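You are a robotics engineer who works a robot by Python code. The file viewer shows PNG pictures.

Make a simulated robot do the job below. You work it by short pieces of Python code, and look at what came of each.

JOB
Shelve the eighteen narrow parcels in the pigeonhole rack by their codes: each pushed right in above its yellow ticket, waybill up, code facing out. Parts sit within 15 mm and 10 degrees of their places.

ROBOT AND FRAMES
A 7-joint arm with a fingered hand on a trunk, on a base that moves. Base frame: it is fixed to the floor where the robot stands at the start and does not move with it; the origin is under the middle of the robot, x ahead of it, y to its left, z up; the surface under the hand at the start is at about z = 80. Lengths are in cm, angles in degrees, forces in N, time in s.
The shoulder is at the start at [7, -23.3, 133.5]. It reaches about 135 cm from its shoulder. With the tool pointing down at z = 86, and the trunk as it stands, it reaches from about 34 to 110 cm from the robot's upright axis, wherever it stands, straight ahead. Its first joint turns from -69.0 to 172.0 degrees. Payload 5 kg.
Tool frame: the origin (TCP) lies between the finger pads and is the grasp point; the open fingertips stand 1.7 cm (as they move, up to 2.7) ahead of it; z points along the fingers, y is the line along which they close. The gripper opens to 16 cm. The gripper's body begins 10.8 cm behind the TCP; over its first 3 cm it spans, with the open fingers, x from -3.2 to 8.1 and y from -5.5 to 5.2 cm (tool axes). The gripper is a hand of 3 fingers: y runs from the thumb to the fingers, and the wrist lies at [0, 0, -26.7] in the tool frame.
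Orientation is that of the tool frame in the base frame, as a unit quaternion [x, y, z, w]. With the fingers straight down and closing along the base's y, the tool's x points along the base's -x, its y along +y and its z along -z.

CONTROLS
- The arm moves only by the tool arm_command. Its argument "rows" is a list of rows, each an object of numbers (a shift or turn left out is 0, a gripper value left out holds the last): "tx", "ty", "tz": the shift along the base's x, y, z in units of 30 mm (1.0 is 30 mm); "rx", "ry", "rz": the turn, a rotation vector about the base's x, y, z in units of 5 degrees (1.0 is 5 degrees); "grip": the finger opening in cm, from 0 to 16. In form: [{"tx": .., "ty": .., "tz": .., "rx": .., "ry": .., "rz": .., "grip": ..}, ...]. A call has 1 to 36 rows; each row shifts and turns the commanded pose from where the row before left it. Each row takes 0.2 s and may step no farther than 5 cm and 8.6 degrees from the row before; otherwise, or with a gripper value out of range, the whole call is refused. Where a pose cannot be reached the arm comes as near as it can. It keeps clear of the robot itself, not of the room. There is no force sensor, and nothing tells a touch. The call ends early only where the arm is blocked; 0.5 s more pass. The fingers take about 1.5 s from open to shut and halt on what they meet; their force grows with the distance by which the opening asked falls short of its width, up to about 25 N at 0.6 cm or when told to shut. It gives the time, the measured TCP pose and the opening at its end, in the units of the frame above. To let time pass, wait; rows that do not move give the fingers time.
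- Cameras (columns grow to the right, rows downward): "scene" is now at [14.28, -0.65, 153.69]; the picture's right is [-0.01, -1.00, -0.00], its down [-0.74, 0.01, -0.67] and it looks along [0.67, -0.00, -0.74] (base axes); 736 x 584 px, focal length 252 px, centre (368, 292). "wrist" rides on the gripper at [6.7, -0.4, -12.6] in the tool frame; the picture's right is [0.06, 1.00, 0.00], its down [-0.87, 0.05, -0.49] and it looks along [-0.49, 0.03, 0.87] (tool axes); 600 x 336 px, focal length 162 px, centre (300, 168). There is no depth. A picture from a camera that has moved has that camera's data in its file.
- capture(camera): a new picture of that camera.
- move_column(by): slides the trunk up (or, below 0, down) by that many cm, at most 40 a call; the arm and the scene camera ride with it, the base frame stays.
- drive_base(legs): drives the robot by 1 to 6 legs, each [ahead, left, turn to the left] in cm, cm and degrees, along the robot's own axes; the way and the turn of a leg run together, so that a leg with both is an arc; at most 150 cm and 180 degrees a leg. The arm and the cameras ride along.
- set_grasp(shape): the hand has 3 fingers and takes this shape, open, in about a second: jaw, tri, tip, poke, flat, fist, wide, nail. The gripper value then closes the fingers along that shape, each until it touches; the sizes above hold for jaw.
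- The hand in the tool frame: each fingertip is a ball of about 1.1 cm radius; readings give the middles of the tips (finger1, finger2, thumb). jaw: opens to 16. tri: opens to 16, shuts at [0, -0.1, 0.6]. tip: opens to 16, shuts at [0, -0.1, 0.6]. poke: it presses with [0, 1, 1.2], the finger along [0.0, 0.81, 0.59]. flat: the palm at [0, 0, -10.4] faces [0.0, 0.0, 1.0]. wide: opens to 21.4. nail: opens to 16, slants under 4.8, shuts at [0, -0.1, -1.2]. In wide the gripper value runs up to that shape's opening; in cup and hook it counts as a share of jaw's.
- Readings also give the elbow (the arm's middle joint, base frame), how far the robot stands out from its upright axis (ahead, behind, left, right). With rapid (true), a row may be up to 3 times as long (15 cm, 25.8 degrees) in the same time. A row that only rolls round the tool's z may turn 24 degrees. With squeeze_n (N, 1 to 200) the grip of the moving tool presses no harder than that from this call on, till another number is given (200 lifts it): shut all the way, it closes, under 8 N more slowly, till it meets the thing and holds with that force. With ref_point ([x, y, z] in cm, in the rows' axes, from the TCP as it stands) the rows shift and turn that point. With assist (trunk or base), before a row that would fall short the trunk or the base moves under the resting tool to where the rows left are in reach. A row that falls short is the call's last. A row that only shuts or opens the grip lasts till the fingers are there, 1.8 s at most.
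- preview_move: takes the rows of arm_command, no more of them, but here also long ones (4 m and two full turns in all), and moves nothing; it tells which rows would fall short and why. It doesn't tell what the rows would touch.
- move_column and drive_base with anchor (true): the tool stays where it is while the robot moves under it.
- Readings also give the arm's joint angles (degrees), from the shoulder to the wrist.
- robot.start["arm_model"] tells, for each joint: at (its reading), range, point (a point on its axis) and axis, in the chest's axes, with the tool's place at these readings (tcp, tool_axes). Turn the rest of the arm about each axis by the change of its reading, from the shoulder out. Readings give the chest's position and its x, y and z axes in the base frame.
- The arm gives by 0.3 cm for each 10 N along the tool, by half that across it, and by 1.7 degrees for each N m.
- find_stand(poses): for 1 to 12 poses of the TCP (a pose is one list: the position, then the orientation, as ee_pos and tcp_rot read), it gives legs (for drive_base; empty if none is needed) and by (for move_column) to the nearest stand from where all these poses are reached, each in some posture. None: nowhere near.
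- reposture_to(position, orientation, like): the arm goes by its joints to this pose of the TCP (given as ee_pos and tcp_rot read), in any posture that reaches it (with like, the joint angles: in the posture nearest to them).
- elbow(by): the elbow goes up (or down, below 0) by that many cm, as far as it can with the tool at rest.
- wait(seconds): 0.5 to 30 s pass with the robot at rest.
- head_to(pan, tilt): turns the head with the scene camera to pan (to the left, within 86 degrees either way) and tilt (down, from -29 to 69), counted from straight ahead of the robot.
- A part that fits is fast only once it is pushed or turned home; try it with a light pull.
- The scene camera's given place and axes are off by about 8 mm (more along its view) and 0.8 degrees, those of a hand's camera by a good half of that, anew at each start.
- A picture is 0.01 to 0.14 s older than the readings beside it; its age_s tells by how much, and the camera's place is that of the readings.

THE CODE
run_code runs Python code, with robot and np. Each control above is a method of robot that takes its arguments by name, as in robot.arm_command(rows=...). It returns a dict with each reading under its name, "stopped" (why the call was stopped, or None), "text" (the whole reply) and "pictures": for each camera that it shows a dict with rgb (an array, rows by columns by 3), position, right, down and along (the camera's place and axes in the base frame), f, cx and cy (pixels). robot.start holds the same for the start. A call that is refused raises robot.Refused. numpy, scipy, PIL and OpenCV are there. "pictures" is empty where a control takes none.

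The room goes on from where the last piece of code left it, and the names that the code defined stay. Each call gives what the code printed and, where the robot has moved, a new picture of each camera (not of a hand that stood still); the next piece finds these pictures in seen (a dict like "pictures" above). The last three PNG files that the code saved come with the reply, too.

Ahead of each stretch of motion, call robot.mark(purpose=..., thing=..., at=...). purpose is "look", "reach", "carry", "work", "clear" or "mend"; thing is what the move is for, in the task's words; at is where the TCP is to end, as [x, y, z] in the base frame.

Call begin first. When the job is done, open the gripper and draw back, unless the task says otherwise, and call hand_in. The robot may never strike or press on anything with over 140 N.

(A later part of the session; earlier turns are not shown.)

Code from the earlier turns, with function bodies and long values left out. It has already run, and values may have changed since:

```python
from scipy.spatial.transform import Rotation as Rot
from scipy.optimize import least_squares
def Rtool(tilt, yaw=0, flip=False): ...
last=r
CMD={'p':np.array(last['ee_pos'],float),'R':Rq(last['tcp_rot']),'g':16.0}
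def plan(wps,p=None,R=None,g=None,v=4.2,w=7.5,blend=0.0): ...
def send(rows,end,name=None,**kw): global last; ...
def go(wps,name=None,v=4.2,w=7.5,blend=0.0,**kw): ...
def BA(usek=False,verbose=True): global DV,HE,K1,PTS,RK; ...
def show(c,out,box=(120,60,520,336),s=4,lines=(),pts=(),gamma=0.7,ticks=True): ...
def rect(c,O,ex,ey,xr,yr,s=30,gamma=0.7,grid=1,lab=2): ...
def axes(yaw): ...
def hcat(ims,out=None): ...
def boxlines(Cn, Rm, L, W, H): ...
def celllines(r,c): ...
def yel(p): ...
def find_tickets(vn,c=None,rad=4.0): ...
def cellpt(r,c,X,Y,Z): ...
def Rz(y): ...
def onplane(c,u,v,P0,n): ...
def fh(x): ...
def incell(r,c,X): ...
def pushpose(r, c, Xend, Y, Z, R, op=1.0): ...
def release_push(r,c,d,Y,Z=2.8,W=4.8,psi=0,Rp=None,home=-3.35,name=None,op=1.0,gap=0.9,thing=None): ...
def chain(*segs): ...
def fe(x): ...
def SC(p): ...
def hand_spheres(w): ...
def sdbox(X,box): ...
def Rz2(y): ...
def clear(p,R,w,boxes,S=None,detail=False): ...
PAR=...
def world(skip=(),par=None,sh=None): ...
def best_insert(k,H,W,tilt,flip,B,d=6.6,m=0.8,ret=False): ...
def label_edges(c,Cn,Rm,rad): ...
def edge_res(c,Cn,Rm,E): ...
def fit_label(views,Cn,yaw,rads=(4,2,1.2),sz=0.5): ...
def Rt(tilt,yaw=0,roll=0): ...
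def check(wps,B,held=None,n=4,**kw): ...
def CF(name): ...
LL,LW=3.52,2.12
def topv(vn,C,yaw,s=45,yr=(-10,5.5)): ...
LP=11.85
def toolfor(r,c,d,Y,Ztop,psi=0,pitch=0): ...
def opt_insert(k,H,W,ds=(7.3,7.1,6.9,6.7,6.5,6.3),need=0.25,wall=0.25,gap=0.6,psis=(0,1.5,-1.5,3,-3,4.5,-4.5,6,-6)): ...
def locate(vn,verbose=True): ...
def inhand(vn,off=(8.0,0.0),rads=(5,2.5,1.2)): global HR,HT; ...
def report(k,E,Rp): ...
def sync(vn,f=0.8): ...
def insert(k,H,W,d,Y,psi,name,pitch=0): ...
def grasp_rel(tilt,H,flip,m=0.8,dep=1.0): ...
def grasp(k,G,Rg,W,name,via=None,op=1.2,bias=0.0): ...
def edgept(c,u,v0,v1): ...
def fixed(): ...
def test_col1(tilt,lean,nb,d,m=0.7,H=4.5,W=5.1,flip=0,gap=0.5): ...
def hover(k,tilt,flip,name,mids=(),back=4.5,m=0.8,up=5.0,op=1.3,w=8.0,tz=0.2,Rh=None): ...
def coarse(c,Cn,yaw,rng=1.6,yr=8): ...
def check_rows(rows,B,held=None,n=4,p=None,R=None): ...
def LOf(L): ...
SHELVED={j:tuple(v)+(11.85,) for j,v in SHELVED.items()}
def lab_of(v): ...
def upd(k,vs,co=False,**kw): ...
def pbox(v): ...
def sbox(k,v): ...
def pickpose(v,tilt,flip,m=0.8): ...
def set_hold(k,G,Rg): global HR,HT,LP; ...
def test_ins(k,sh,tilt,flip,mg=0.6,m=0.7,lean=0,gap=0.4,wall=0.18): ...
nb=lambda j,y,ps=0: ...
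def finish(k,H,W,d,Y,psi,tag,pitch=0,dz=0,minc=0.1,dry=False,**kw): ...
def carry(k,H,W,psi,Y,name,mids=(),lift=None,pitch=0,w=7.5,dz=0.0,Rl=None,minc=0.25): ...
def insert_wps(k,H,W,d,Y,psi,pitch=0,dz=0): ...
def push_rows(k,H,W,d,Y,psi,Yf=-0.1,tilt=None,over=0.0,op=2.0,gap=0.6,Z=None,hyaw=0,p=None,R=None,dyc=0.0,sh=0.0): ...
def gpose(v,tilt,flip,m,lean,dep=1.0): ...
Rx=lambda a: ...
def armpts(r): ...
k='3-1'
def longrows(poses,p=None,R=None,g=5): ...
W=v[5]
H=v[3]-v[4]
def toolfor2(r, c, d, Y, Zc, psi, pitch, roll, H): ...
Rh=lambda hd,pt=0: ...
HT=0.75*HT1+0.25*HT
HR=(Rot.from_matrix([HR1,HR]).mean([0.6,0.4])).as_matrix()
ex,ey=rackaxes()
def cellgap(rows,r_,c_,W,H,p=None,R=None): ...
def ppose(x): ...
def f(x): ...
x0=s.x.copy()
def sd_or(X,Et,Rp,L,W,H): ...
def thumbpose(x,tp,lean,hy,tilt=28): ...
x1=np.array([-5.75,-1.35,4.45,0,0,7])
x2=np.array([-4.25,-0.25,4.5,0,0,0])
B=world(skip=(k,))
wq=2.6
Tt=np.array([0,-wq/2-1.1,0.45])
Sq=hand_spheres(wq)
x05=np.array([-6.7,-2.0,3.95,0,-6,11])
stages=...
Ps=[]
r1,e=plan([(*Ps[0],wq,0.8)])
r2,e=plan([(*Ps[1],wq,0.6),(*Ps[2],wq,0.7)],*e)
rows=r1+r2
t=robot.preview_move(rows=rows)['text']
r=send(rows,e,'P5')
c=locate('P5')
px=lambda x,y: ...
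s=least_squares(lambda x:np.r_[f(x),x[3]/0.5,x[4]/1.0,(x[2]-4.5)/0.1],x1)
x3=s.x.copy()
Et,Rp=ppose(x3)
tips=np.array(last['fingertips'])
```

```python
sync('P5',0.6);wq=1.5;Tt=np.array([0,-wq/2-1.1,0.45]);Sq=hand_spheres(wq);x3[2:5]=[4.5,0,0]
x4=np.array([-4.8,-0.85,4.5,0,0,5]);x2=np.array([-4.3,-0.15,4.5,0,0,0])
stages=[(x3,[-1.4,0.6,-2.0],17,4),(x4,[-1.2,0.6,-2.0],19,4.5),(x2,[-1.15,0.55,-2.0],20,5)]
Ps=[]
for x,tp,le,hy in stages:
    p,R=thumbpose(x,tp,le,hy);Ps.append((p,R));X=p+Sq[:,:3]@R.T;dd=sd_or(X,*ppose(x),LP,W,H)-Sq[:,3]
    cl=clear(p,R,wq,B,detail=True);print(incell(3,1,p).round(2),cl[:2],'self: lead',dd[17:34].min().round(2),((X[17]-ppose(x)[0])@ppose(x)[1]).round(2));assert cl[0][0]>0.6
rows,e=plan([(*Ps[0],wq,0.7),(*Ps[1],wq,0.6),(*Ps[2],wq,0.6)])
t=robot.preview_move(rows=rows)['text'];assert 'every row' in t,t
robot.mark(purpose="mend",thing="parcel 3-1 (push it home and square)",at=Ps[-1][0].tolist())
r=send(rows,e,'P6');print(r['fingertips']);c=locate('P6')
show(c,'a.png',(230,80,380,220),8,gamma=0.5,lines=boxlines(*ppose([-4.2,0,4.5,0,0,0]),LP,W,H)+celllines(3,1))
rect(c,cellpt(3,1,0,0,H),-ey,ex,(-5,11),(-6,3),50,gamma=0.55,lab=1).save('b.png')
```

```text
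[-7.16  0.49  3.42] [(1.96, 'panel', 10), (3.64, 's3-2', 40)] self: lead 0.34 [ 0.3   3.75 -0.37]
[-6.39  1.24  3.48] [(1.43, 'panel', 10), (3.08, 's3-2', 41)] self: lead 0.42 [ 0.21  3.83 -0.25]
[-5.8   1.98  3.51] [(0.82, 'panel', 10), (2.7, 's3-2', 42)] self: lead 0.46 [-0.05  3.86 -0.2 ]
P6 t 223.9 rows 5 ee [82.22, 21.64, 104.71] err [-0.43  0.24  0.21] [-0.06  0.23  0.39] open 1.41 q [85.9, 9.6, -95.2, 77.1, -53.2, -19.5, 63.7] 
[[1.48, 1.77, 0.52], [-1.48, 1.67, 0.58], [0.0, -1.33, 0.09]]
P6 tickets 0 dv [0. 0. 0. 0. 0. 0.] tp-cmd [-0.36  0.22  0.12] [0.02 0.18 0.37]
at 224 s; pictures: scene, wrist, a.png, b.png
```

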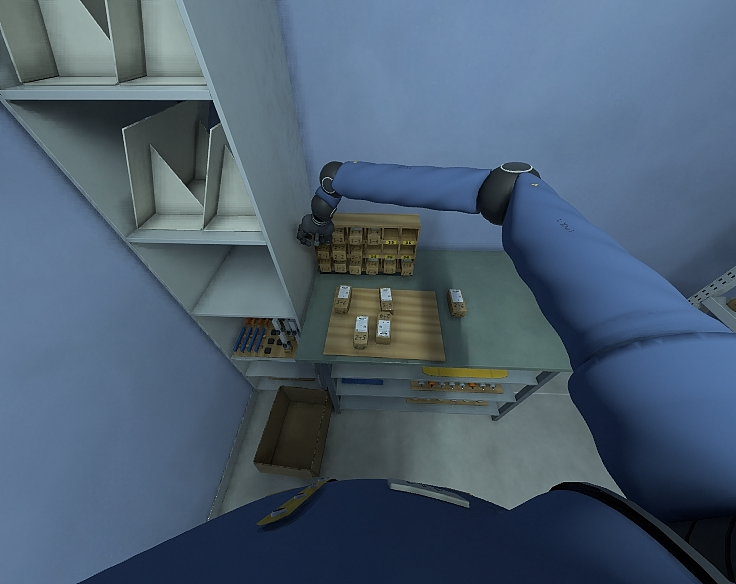

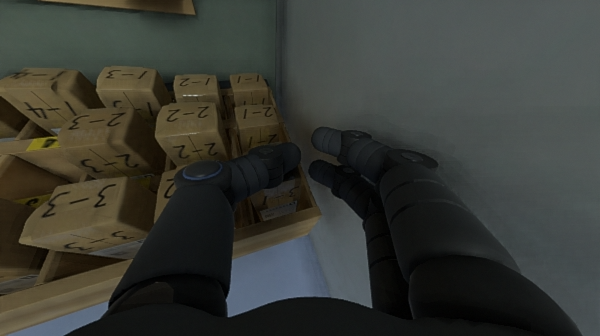

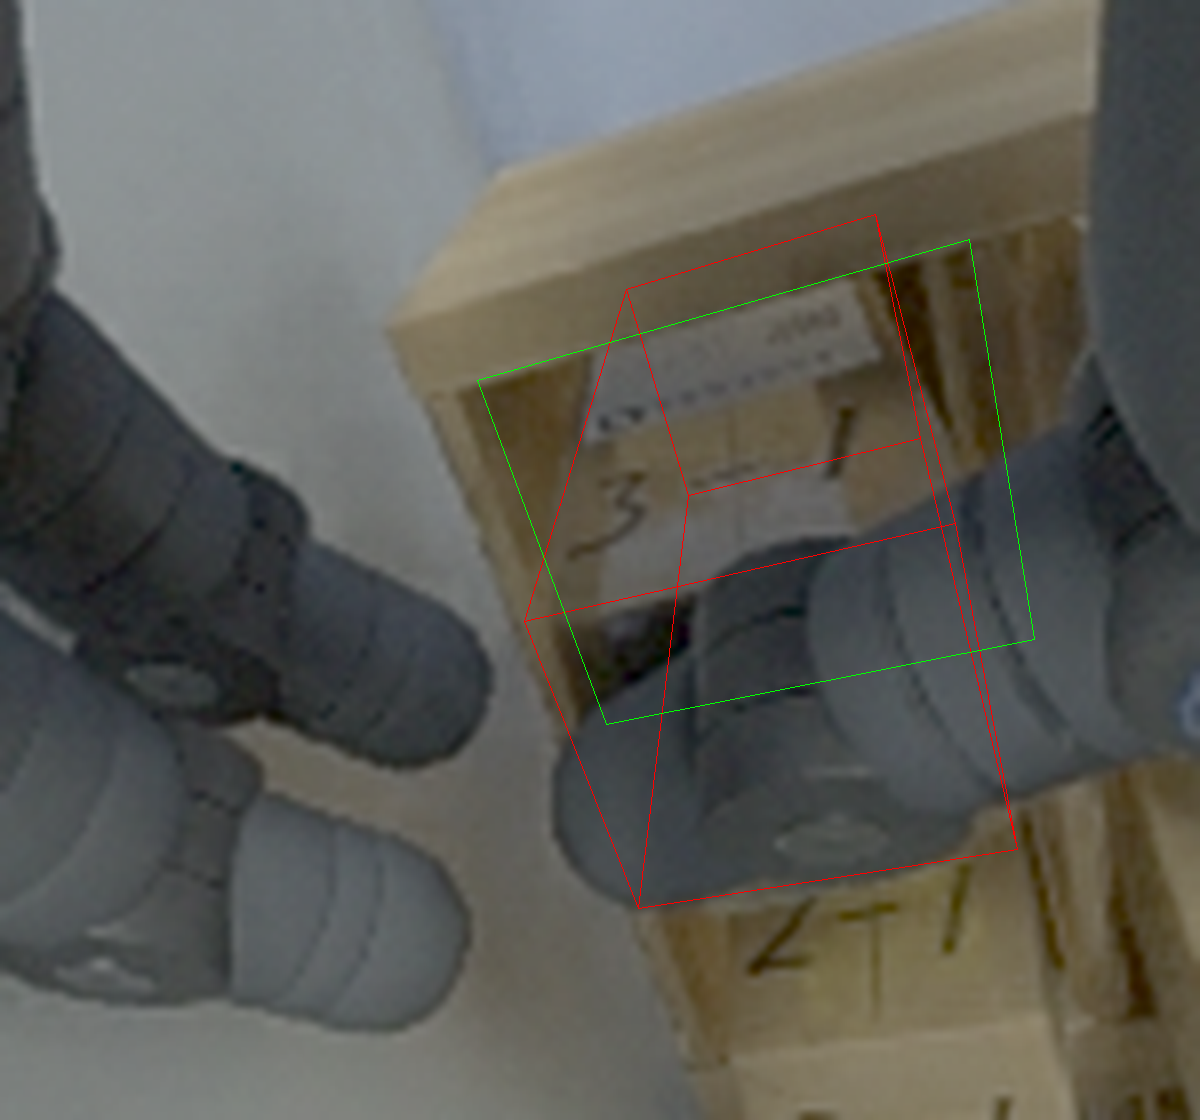

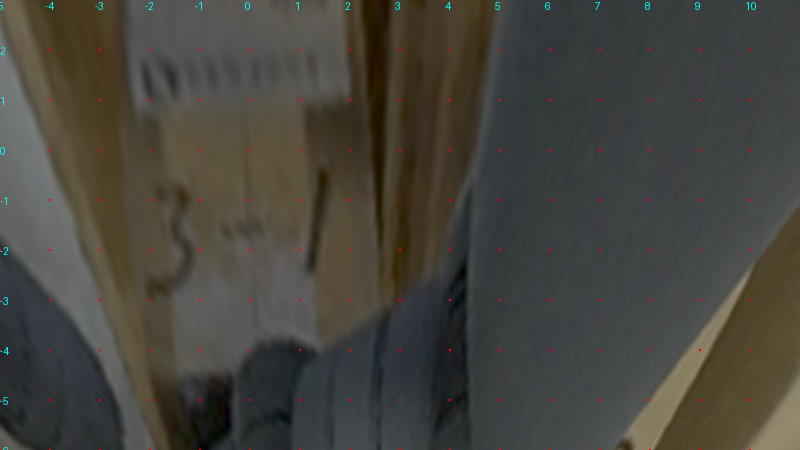

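```python
SHELVED['3-1']=(0.0,1.5,4.5,4.82,12.7);PAR.pop('3-1',None)
k='2-4';v=PAR[k];print(np.round(v,2),np.round(PAR['2-5'],2));v[3]=85.98;PAR['2-5'][3]=85.45;W=v[5];H=v[3]-v[4];a,b=axes(v[2])
B=world(skip=(k,))
for tilt in (34,38,41):
  for lean in (0,-3):
    for dep in (0.85,1.0):
        G,Rg,tp=gpose(v,tilt,1,0.75,lean,dep);set_hold(k,G,Rg)
        cl=clear(G+0.2*b,Rg,W+1.0,B,detail=True)[:3]
        ins=[(pf,clear(*toolfor(2,4,6.5,-0.3,H+0.05,4.5,pf),W,B,detail=True)[:2]) for pf in (0,-4)]
        print(tilt,lean,dep,tp[:,2].round(2),cl,ins)
```

```text
[ 55.28  -6.15 174.59  86.    81.05   5.55  11.8 ] [53.57  2.37 -3.48 85.39 81.05  5.2  12.68]
34 0 0.85 [-0.85 -2.53 -1.59] [(-0.1, '2-5', 3), (1.4, 'table', 17), (2.08, '3-5', 38)] [(0, [(0.06, 's2-3', 37), (0.86, 'rack', 0)]), (-4, [(0.06, 's2-3', 37), (0.79, 'rack', 0)])]
34 0 1.0 [-1.   -2.68 -1.74] [(-0.22, '2-5', 3), (1.25, 'table', 17), (2.02, '3-5', 38)] [(0, [(0.06, 's2-3', 37), (0.86, 'rack', 0)]), (-4, [(0.05, 's2-3', 37), (0.78, 'rack', 0)])]
34 -3 0.85 [-0.85 -2.53 -1.99] [(0.03, '2-5', 3), (1.43, 'table', 17), (1.94, '3-5', 38)] [(0, [(0.01, 's2-3', 37), (0.86, 'rack', 0)]), (-4, [(-0.01, 's2-3', 37), (0.8, 'rack', 0)])]
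34 -3 1.0 [-1.   -2.68 -2.14] [(-0.09, '2-5', 3), (1.28, 'table', 17), (1.9, '3-5', 38)] [(0, [(0.01, 's2-3', 37), (0.86, 'rack', 0)]), (-4, [(-0.01, 's2-3', 37), (0.79, 'rack', 0)])]
38 0 0.85 [-0.85 -2.7  -1.68] [(-0.14, '2-5', 3), (1.23, 'table', 17), (1.84, '3-5', 38)] [(0, [(0.16, 's2-3', 36), (0.98, 'rack', 0)]), (-4, [(0.14, 's2-3', 36), (0.92, 'rack', 0)])]
38 0 1.0 [-1.   -2.85 -1.83] [(-0.27, '2-5', 3), (1.08, 'table', 17), (1.78, '3-5', 38)] [(0, [(0.16, 's2-3', 36), (0.98, 'rack', 0)]), (-4, [(0.14, 's2-3', 37), (0.91, 'rack', 0)])]
38 -3 0.85 [-0.85 -2.69 -2.08] [(-0.01, '2-5', 3), (1.26, 'table', 17), (1.72, '3-5', 38)] [(0, [(0.12, 's2-3', 37), (0.98, 'rack', 0)]), (-4, [(0.08, 's2-3', 37), (0.92, 'rack', 0)])]
38 -3 1.0 [-1.   -2.84 -2.23] [(-0.13, '2-5', 3), (1.11, 'table', 17), (1.68, '3-5', 38)] [(0, [(0.12, 's2-3', 37), (0.98, 'rack', 0)]), (-4, [(0.08, 's2-3', 37), (0.91, 'rack', 0)])]
41 0 0.85 [-0.85 -2.82 -1.74] [(-0.18, '2-5', 3), (1.11, 'table', 17), (1.25, 's3-4', 74)] [(0, [(0.2, 's2-3', 36), (1.08, 'rack', 0)]), (-4, [(0.17, 's2-3', 36), (1.02, 'rack', 0)])]
41 0 1.0 [-1.   -2.97 -1.89] [(-0.3, '2-5', 3), (0.96, 'table', 17), (1.19, 's3-4', 74)] [(0, [(0.2, 's2-3', 36), (1.08, 'rack', 0)]), (-4, [(0.17, 's2-3', 36), (1.01, 'rack', 0)])]
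41 -3 0.85 [-0.85 -2.82 -2.14] [(-0.05, '2-5', 3), (1.14, 'table', 17), (1.56, '3-5', 38)] [(0, [(0.17, 's2-3', 36), (1.08, 'rack', 0)]), (-4, [(0.14, 's2-3', 36), (1.02, 'rack', 0)])]
41 -3 1.0 [-1.   -2.97 -2.29] [(-0.17, '2-5', 3), (0.99, 'table', 17), (1.53, '3-5', 38)] [(0, [(0.17, 's2-3', 36), (1.08, 'rack', 0)]), (-4, [(0.13, 's2-3', 36), (1.01, 'rack', 0)])]
at 224 s; pictures: none, as the robot has not moved
```

```python
G,Rg,tp=gpose(v,38,1,0.75,-3,0.85);set_hold(k,G,Rg)
Rh=lambda hd,pt=0:Rz2(hd)@Rot.from_euler('y',pt,degrees=True).as_matrix()@HR.T
wps=[(CMD['p']-4.5*ex-1.5*ey+[0,0,0.3],None,2.5,2.5),(np.array([66,5,99.]),Rtool(-2,-2,0),4.5),(G-0.8*a+0.2*b+[0,0,5],Rg,W+1.1)]
check(wps,world(),w=8.2,blend=0.5);rows,end=plan(wps,w=8.2,blend=0.5)
pre=toolfor(2,4,-1.8,-0.3,H+0.6,4.5,-1.5);print(pre[0])
for name,hs in (('left',(130,85,40)),('right',(220,265,310))):
    turn=[(G+[0,0,6.5],Rg),(np.array([60,-6,94.]),Rh(hs[0])),(np.array([62,-5,96]),Rh(hs[1])),(np.array([67,-4,97]),Rh(hs[2])),pre,toolfor(2,4,6.5,-0.3,H,4.5,0)]
    print(name,robot.preview_move(rows=longrows([(w[0],w[1]) for w in wps]+[(G,Rg)]+turn))['text'][:500])
```

```text
rows 13 clearance [((0.26, 0), 's3-1'), ((0.84, 0), 'panel'), ((1.75, 12), '2-4'), ((2.85, 0), 's3-2'), ((2.91, 12), '2-5'), ((3.66, 0), 'rack')]
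[75.43 -3.4  96.7 ]
left every row is in reach
fingertips at the last pose, as now bent (base frame): [[85.4, -4.8, 97.0], [83.0, -5.0, 95.1], [83.8, -1.9, 96.2]]
right every row is in reach
fingertips at the last pose, as now bent (base frame): [[85.4, -4.8, 97.0], [83.0, -5.0, 95.1], [83.8, -1.9, 96.2]]
at 224 s; pictures: scene, wrist
```

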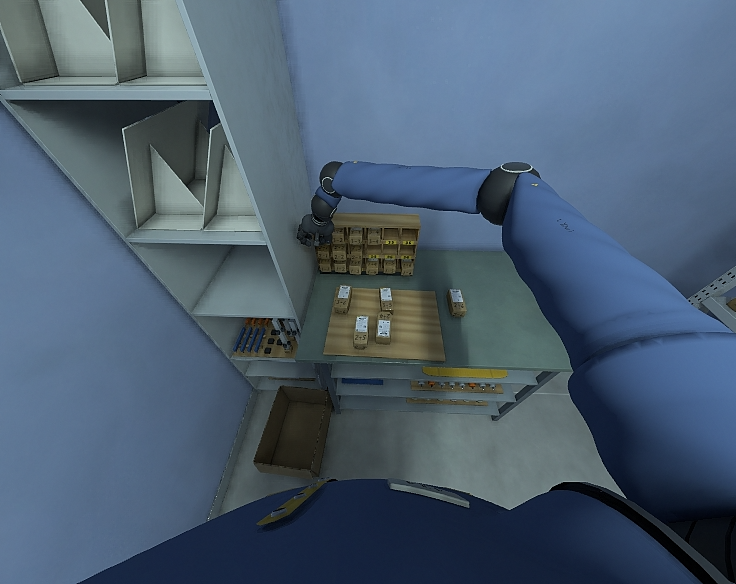

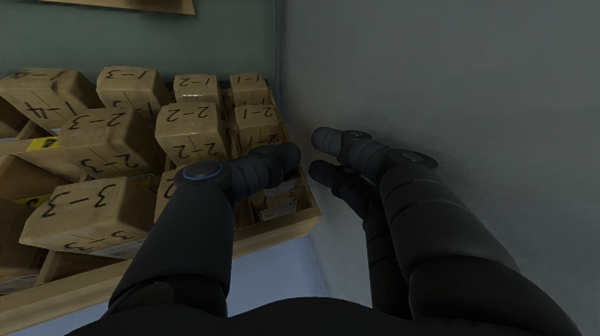

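```python
t=robot.preview_move(rows=rows)['text'];assert 'every row' in t,t
robot.mark(purpose="reach",thing="parcel 2-4",at=G.tolist())
r=send(rows,end,'Q0');locate('Q0');old=list(v);upd(k,['Q0'],sz=0.1);sync('Q0',0.5);print(np.round(old,2),np.round(PAR[k],2))
old=list(PAR['2-5']);upd('2-5',['Q0'],sz=0.1);print(np.round(old,2),np.round(PAR['2-5'],2))
hcat([show(CF('Q0'),None,(130,0,470,336),3,gamma=0.6),topv('Q0',*lab_of(v),s=55)],'a.png')
print(armpts(last).round(1))
```

```text
Q0 t 227.1 rows 13 ee [60.31, -6.79, 89.54] err [-0.05  0.04  0.08] [ 0.21 -0.13 -0.06] open 6.64 q [90.4, 9.0, -130.3, 63.9, -72.5, 51.2, 53.3] 
Q0 tickets 0 dv [0. 0. 0. 0. 0. 0.] tp-cmd [ 0.08 -0.03  0.11] [ 0.25 -0.19 -0.03]
2-4 label [ 53.16  -5.92  86.05 174.66] pts [48] med res [0.12]
[ 55.28  -6.15 174.59  85.98  81.05   5.55  11.8 ] [ 55.15  -6.11 174.66  86.05  81.05   5.55  11.8 ]
2-5 label [55.51  2.46 85.52 -3.11] pts [32] med res [0.1]
[53.57  2.37 -3.48 85.45 81.05  5.2  12.68] [53.43  2.57 -3.11 85.52 81.05  5.2  12.68]
[[ -6.7 -14.5 144.3]
 [ -6.7 -23.3 144.4]
 [  9.9 -25.9 144.5]
 [ 49.2 -29.2 142.6]
 [ 75.6  -5.3 119.2]
 [ 76.3  -9.4 110.7]
 [ 73.   -8.9 106.3]]
at 227 s; pictures: scene, wrist, a.png
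```

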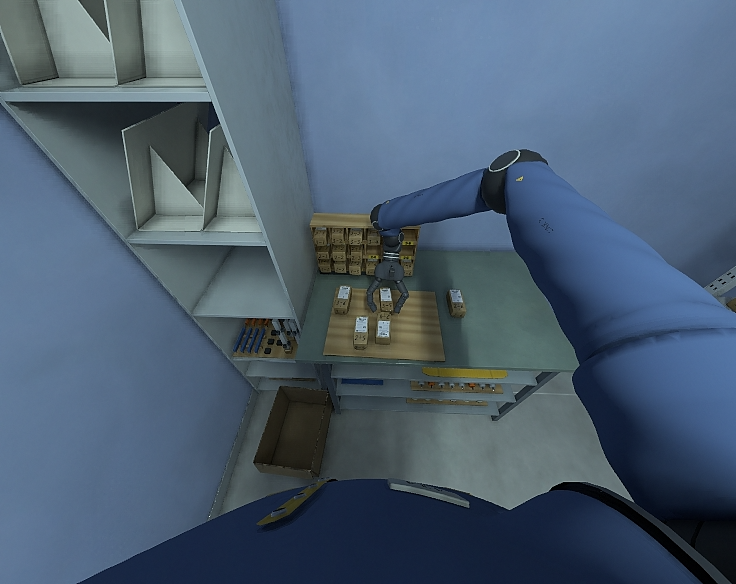

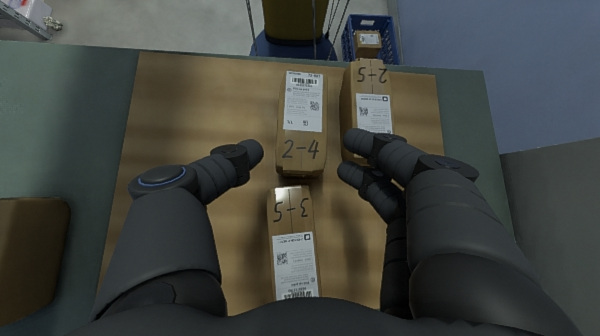

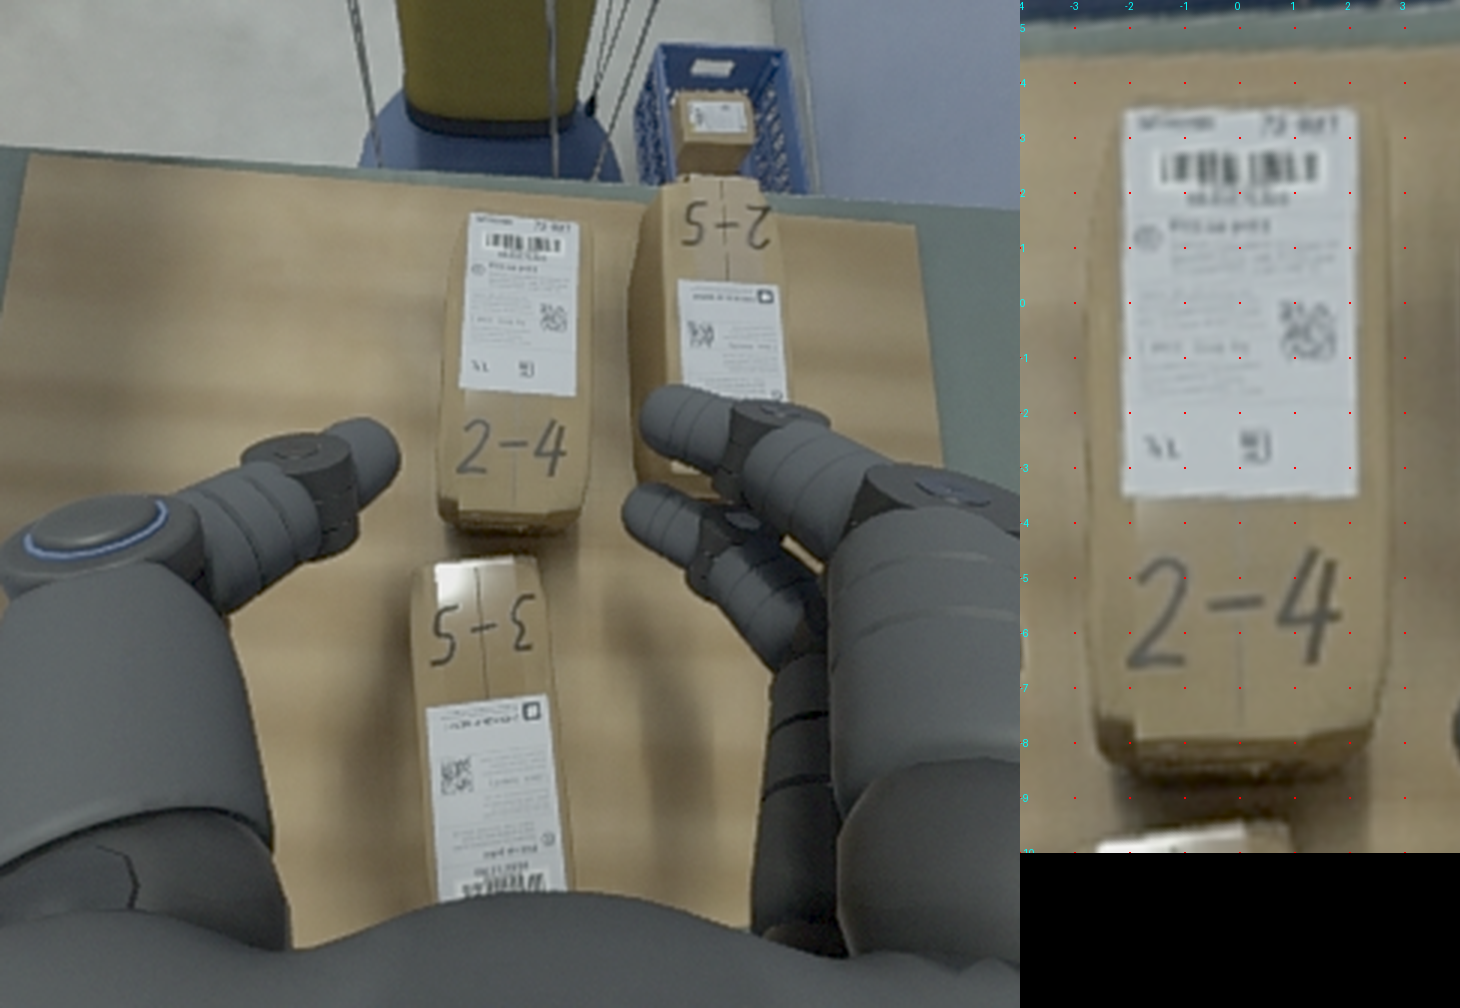

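```python
v=PAR[k];v[3]=86.02;PAR['2-5'][3]=85.47;W=v[5];H=v[3]-v[4];a,b=axes(v[2])
G,Rg,tp=gpose(v,38,1,0.8,-3,0.87);set_hold(k,G,Rg);print(clear(G+0.15*b,Rg,W+1.0,world(),detail=True))
robot.mark(purpose="reach",thing="parcel 2-4",at=G.tolist())
wps=[(G+0.1*b-0.7*a+[0,0,2.0],Rg,W+1.05,2.5),(G+0.15*b,Rg,W+1.0,1.2)];check(wps,world())
r=go(wps,'Q0b');c=locate('Q0b');e=c['tp']-G;print(e)
if np.abs(e).max()<0.33:
    set_hold(k,c['tp'],c['tR'])
    r=send([dict(grip=float(W-1.2))],(CMD['p'],CMD['R'],W-1.2),'Q1',squeeze_n=18);print(r['fingertips'])
    locate('Q1');E,Rp=inhand('Q1',off=(LP/2+LOf(LP),0));print(Rot.from_matrix(Rp).as_euler('xyz',degrees=True),E)
    show(CF('Q1'),'a.png',(150,0,450,336),3,gamma=0.6,lines=boxlines(E,Rp,LP,W,0.01))
```

```text
[(0.07, '2-5', 3), (0.35, '2-4', 0), (1.28, 'table', 17), (1.81, '3-5', 38)]
rows 4 clearance [((0.07, 3), '2-5'), ((0.35, 3), '2-4'), ((1.28, 3), 'table'), ((1.81, 3), '3-5'), ((3.35, 3), 's3-4'), ((3.99, 1), 'rack')]
Q0b t 228.6 rows 4 ee [59.47, -6.76, 84.46] err [ 0.08 -0.11 -0.02] [ 0.21 -0.13 -0.13] open 6.61 q [86.5, 8.2, -130.5, 61.3, -70.8, 49.3, 53.0] 
Q0b tickets 0 dv [0. 0. 0. 0. 0. 0.] tp-cmd [ 0.15 -0.1  -0.06] [ 0.2  -0.11 -0.14]
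[ 0.13 -0.25 -0.06]
Q1 t 229.6 rows 1 ee [59.46, -6.75, 84.44] err [ 0.07 -0.1  -0.04] [ 0.21 -0.13 -0.13] open 5.23 q [86.5, 8.3, -130.4, 61.3, -70.8, 49.3, 53.1] 
[[1.44, 3.72, 0.57], [-1.51, 3.61, 0.59], [-0.03, -3.67, 0.5]]
Q1 tickets 0 dv [0. 0. 0. 0. 0. 0.] tp-cmd [ 0.14 -0.09 -0.08] [ 0.2  -0.12 -0.15]
in hand: change [-0.05  0.16 -0.    0.05 -0.14 -0.39] pts 47 res 0.11
[  0.06  -0.14 174.27] [61.05 -6.81 85.99]
at 230 s; pictures: scene, wrist, a.png
```

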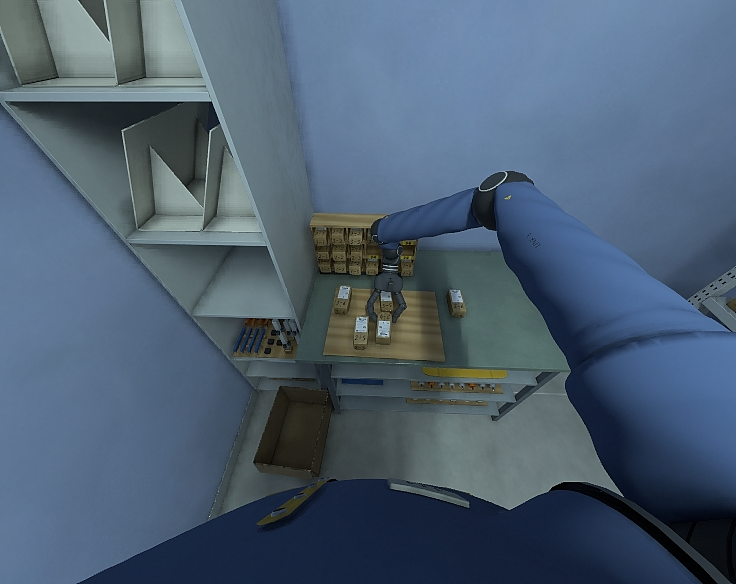

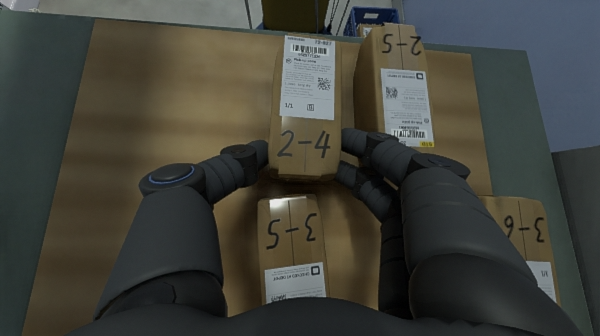

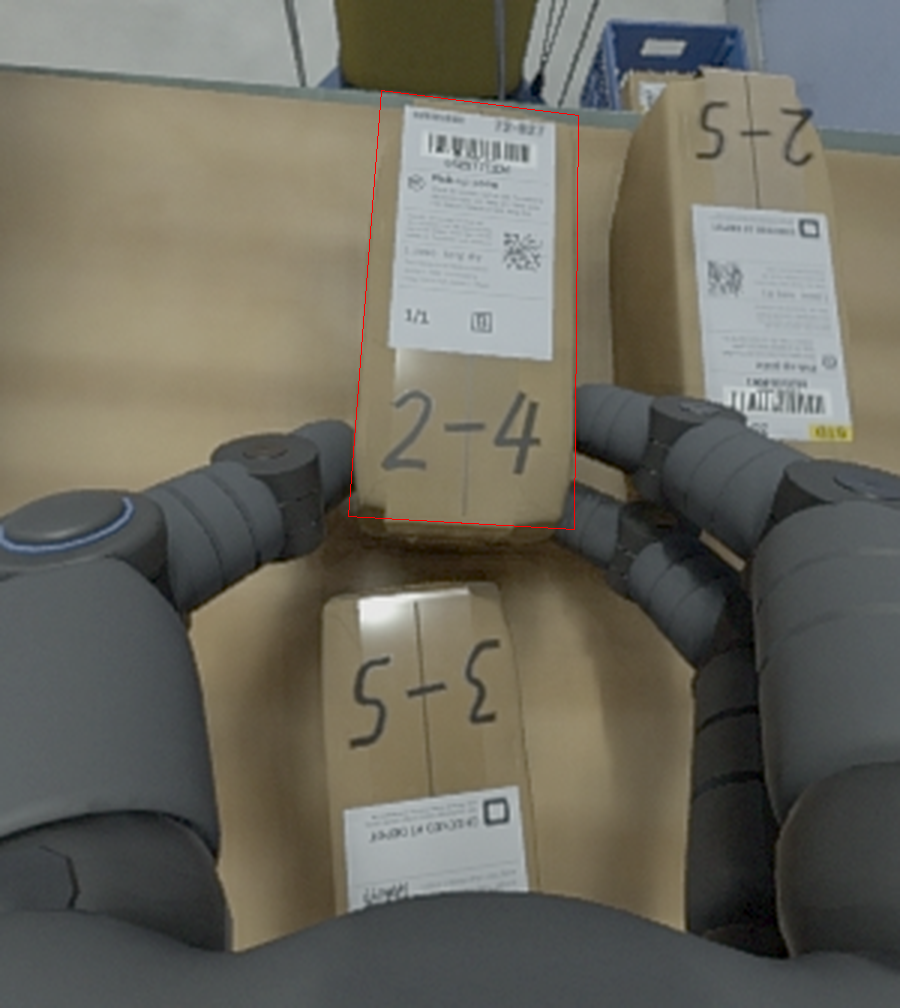

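```python
W=5.45;PAR[k][5]=W
pre=toolfor(2,4,-1.8,-0.3,H+0.6,4.5,-1.5);opts={}
for name,hs,pts,zs in (('level',(220,265,310),(0,0,0),(94,96,97)),('half',(220,265,310),(10,18,10),(96,98.5,98)),('vert',(220,265,310),(22,36,22),(98,101,99.5))):
    wps=[(CMD['p']+[0,-0.3,6.5],None,None,2.5),(np.array([60,-6.5,zs[0]]),Rh(hs[0],pts[0]),None),(np.array([62,-5,zs[1]]),Rh(hs[1],pts[1]),None),(np.array([67,-4,zs[2]]),Rh(hs[2],pts[2]),None),(*pre,None,3.2)]
    rows,end=plan(wps,w=8.2,blend=0.5);ws=check_rows(rows,world(skip=(k,)),held=(HT,HR,W,H));opts[name]=(rows,end)
    print(name,robot.preview_move(rows=rows[:36])['text'][:300])
```

```text
rows 27 clearance [((0.26, 0), 'Ptable'), ((0.54, 0), '2-5'), ((1.48, 0), 'table'), ((1.5, 26), 'Prack'), ((1.66, 0), '3-5'), ((1.74, 0), 'P3-5')]
level every row is in reach
fingertips at the last pose, as now bent (base frame): [[77.1, -7.0, 97.3], [74.7, -7.1, 95.4], [75.6, 0.3, 96.0]]
rows 28 clearance [((0.26, 0), 'Ptable'), ((0.54, 0), '2-5'), ((1.47, 0), 'table'), ((1.5, 27), 'Prack'), ((1.66, 0), '3-5'), ((1.74, 0), 'P3-5')]
half every row is in reach
fingertips at the last pose, as now bent (base frame): [[77.1, -7.0, 97.3], [74.8, -7.1, 95.4], [75.6, 0.3, 96.0]]
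rows 29 clearance [((0.26, 0), 'Ptable'), ((0.54, 0), '2-5'), ((1.47, 0), 'table'), ((1.5, 28), 'Prack'), ((1.66, 0), '3-5'), ((1.74, 0), 'P3-5')]
vert every row is in reach
fingertips at the last pose, as now bent (base frame): [[77.1, -7.0, 97.4], [74.7, -7.1, 95.5], [75.5, 0.3, 96.1]]
at 230 s; pictures: scene, wrist
```

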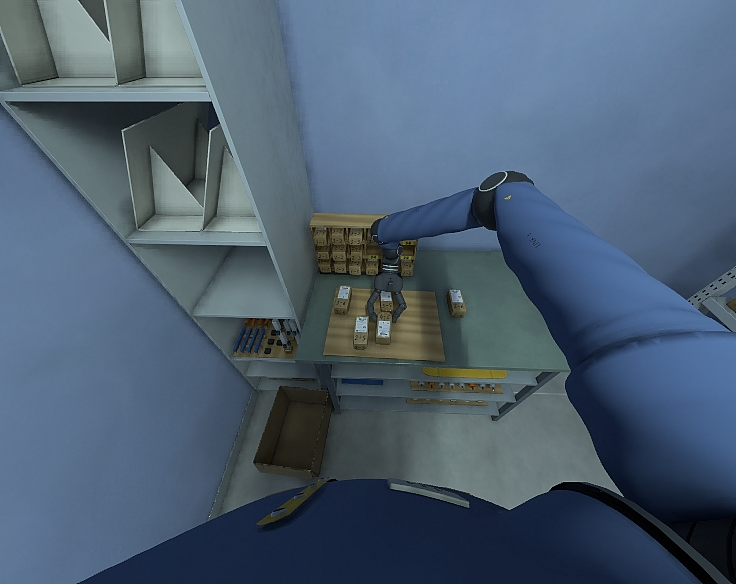

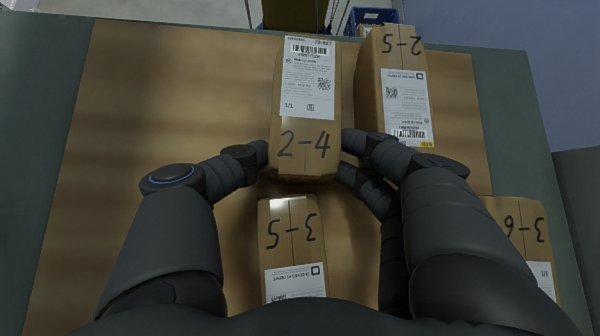

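```python
rows,end=opts['half'];robot.mark(purpose="carry",thing="parcel 2-4",at=toolfor(2,4,6.5,-0.3,H,4.5)[0].tolist())
r=send(rows,end,'Q2');print(r['fingertips']);locate('Q2');E,Rp=inhand('Q2',off=(LP/2+LOf(LP),0));report(k,E,Rp);sync('Q2')
show(CF('Q2'),'a.png',(150,0,450,336),4,gamma=0.6,lines=boxlines(E,Rp,LP,W,0.01)+celllines(2,4))
PF=0;finish(k,H,W,6.6,-0.33,5,'Q',dry=True,Yf=0.3,over=-0.15,gap=0.5,sh=-0.05)
```

```text
Q2 t 235.7 rows 28 ee [75.39, -3.5, 96.59] err [ 0.03 -0.19 -0.07] [0.03 0.18 0.07] open 5.23 q [98.4, 17.7, -125.6, 100.4, -50.6, -37.0, -104.4] 
[[1.44, 3.72, 0.57], [-1.51, 3.61, 0.59], [-0.03, -3.67, 0.5]]
Q2 tickets 3 dv [-0.04  0.11  0.01  0.01 -0.    0.01] tp-cmd [-0.   -0.1  -0.12] [-0.03  0.18  0.03]
in hand: change [ 0.12 -0.   -0.02 -0.48  2.08  0.25] pts 48 res 0.06
end top [-13.43  -1.46   5.09] nose top [-1.67 -0.48  4.93] rpy [-0.51  0.77  4.77]
rows 6 clearance [((-4.41, 3), 'Prack'), ((0.25, 5), 's2-3'), ((1.01, 5), 'rack'), ((2.02, 5), 'Ps2-3'), ((2.43, 5), 's3-3'), ((2.54, 1), 'Ps3-4')]
rows 12 clearance [((-0.03, 0), 's2-3'), ((0.98, 0), 'rack'), ((2.45, 1), 's3-3'), ((2.9, 1), 's3-4'), ((4.09, 11), 's1-3'), ((4.51, 11), 's1-4')]
at 236 s; pictures: scene, wrist, a.png
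```

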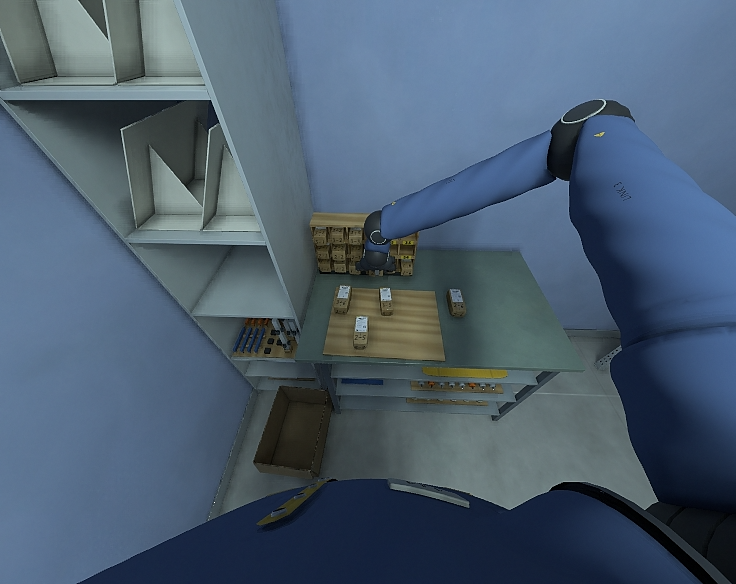

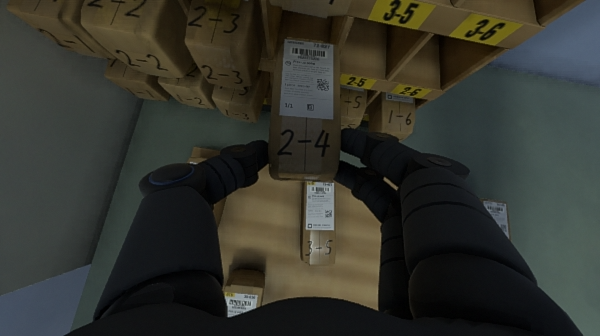

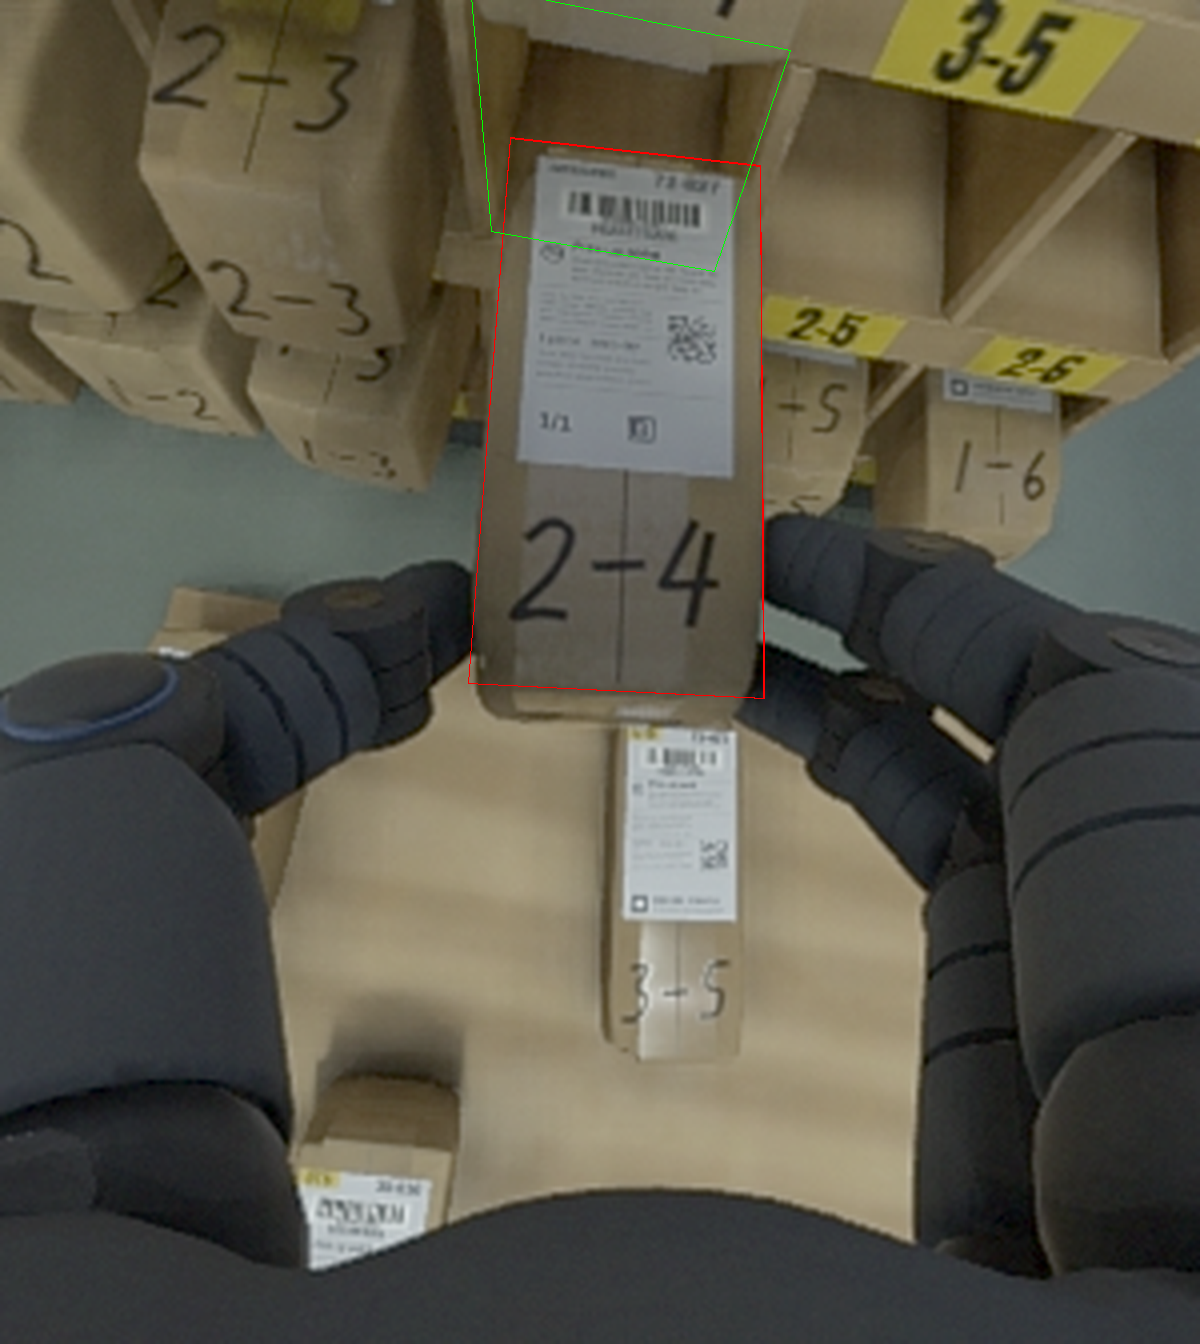

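```python
PF=0;finish(k,H,W,6.7,-0.3,4.7,'Q',Yf=0.35,over=-0.15,gap=0.5,sh=-0.04,minc=-0.15)
```

```text
rows 6 clearance [((-4.43, 3), 'Prack'), ((0.13, 5), 's2-3'), ((0.93, 5), 'rack'), ((2.02, 5), 'Ps2-3'), ((2.33, 5), 's3-3'), ((2.54, 1), 'Ps3-4')]
rows 12 clearance [((-0.13, 0), 's2-3'), ((0.91, 1), 'rack'), ((2.35, 0), 's3-3'), ((2.87, 1), 's3-4'), ((4.08, 11), 's1-3'), ((4.51, 11), 's1-4')]
Q3 t 237.3 rows 6 ee [83.7, -3.05, 96.58] err [-0.05 -0.03  0.08] [ 0.01 -0.12  0.18] open 5.23 q [96.5, 15.9, -125.7, 88.8, -44.2, -31.7, -113.1] 
Q3 tickets 2 dv [-0.12  0.07 -0.03 -0.02 -0.    0.  ] tp-cmd [-0.08 -0.05  0.05] [-0.04 -0.15  0.19]
end top [-5.16 -0.77  5.07] nose top [6.6  0.23 5.1 ] rpy [-0.05 -0.15  4.89]
Q4 t 240.6 rows 12 ee [81.29, 0.12, 95.39] err [-0.18  0.14  0.1 ] [-0.05 -0.13  0.27] open 2.01 q [94.4, 13.7, -123.7, 89.4, -48.1, -34.8, -104.5] 
[[1.45, 1.85, 0.49], [-1.52, 2.02, 0.59], [0.01, -2.2, 0.49]]
Q4 tickets 3 dv [-0.06  0.19 -0.02 -0.01  0.03 -0.01] tp-cmd [-0.22  0.22  0.1 ] [-0.12 -0.09  0.19]
at 241 s; pictures: scene, wrist, a.png, b.png
```

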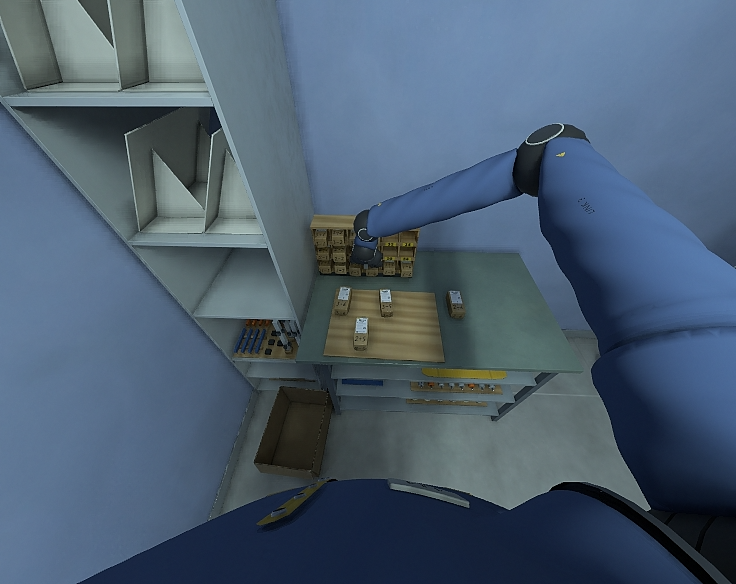

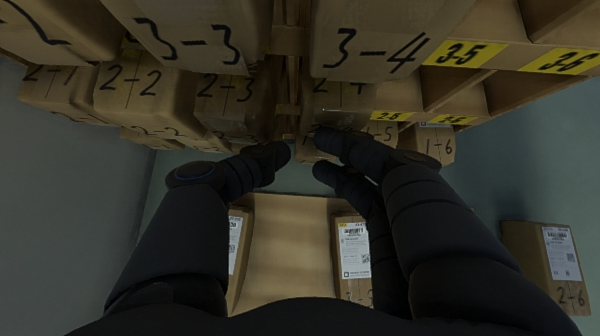

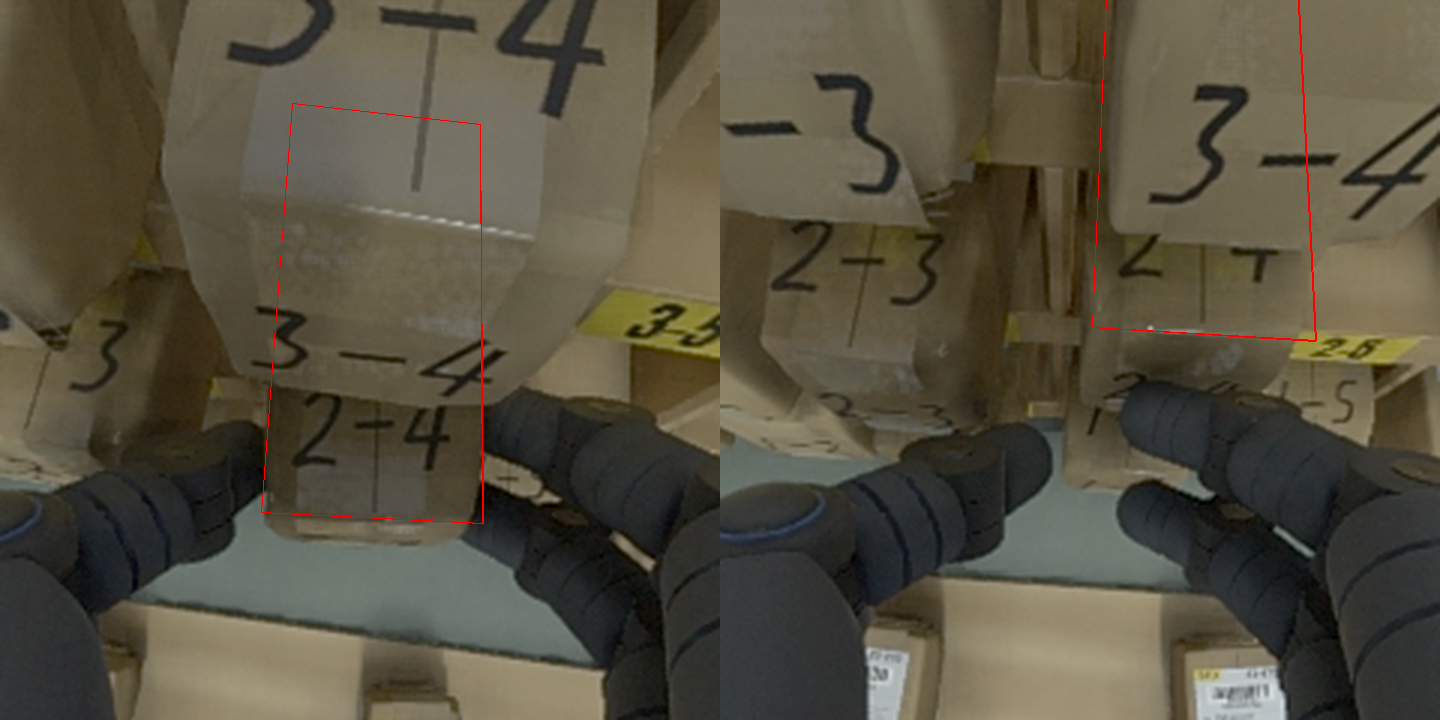

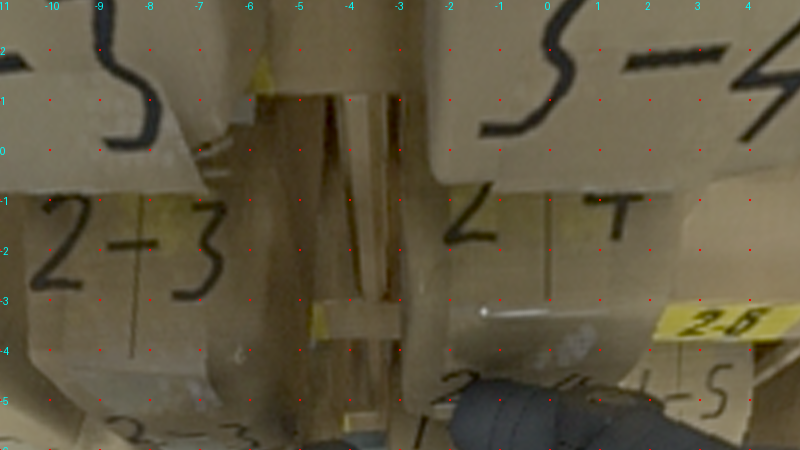

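```python
SHELVED['2-4']=(0.0,0,4.95,5.45,11.8);SHELVED['2-3']=(0.83,-3.3,5.0,4.82,12.7)
k='2-5'
hover(k,39,1,'R0',back=0,mids=[(CMD['p']+[-5,0,0.3],None,2.5,3.5)])
```

```text
rows 11 clearance [((0.49, 0), 's2-4'), ((1.13, 0), 's2-3'), ((1.79, 10), '2-5'), ((3.24, 0), 's3-4'), ((3.92, 0), 'rack'), ((4.17, 0), 's1-3')]
R0 t 243.3 rows 11 ee [47.24, 2.97, 89.03] err [0.03 0.06 0.06] [ 0.23 -0.16  0.03] open 6.41 q [94.4, -5.2, -136.3, 120.8, -75.0, -49.6, -42.9] 
R0 tickets 0 dv [0. 0. 0. 0. 0. 0.] tp-cmd [ 0.03 -0.03  0.11] [ 0.22 -0.17 -0.  ]
2-5 label [55.66  2.32 85.62 -3.2 ] pts [48] med res [0.09]
at 243 s; pictures: scene, wrist, a.png
```

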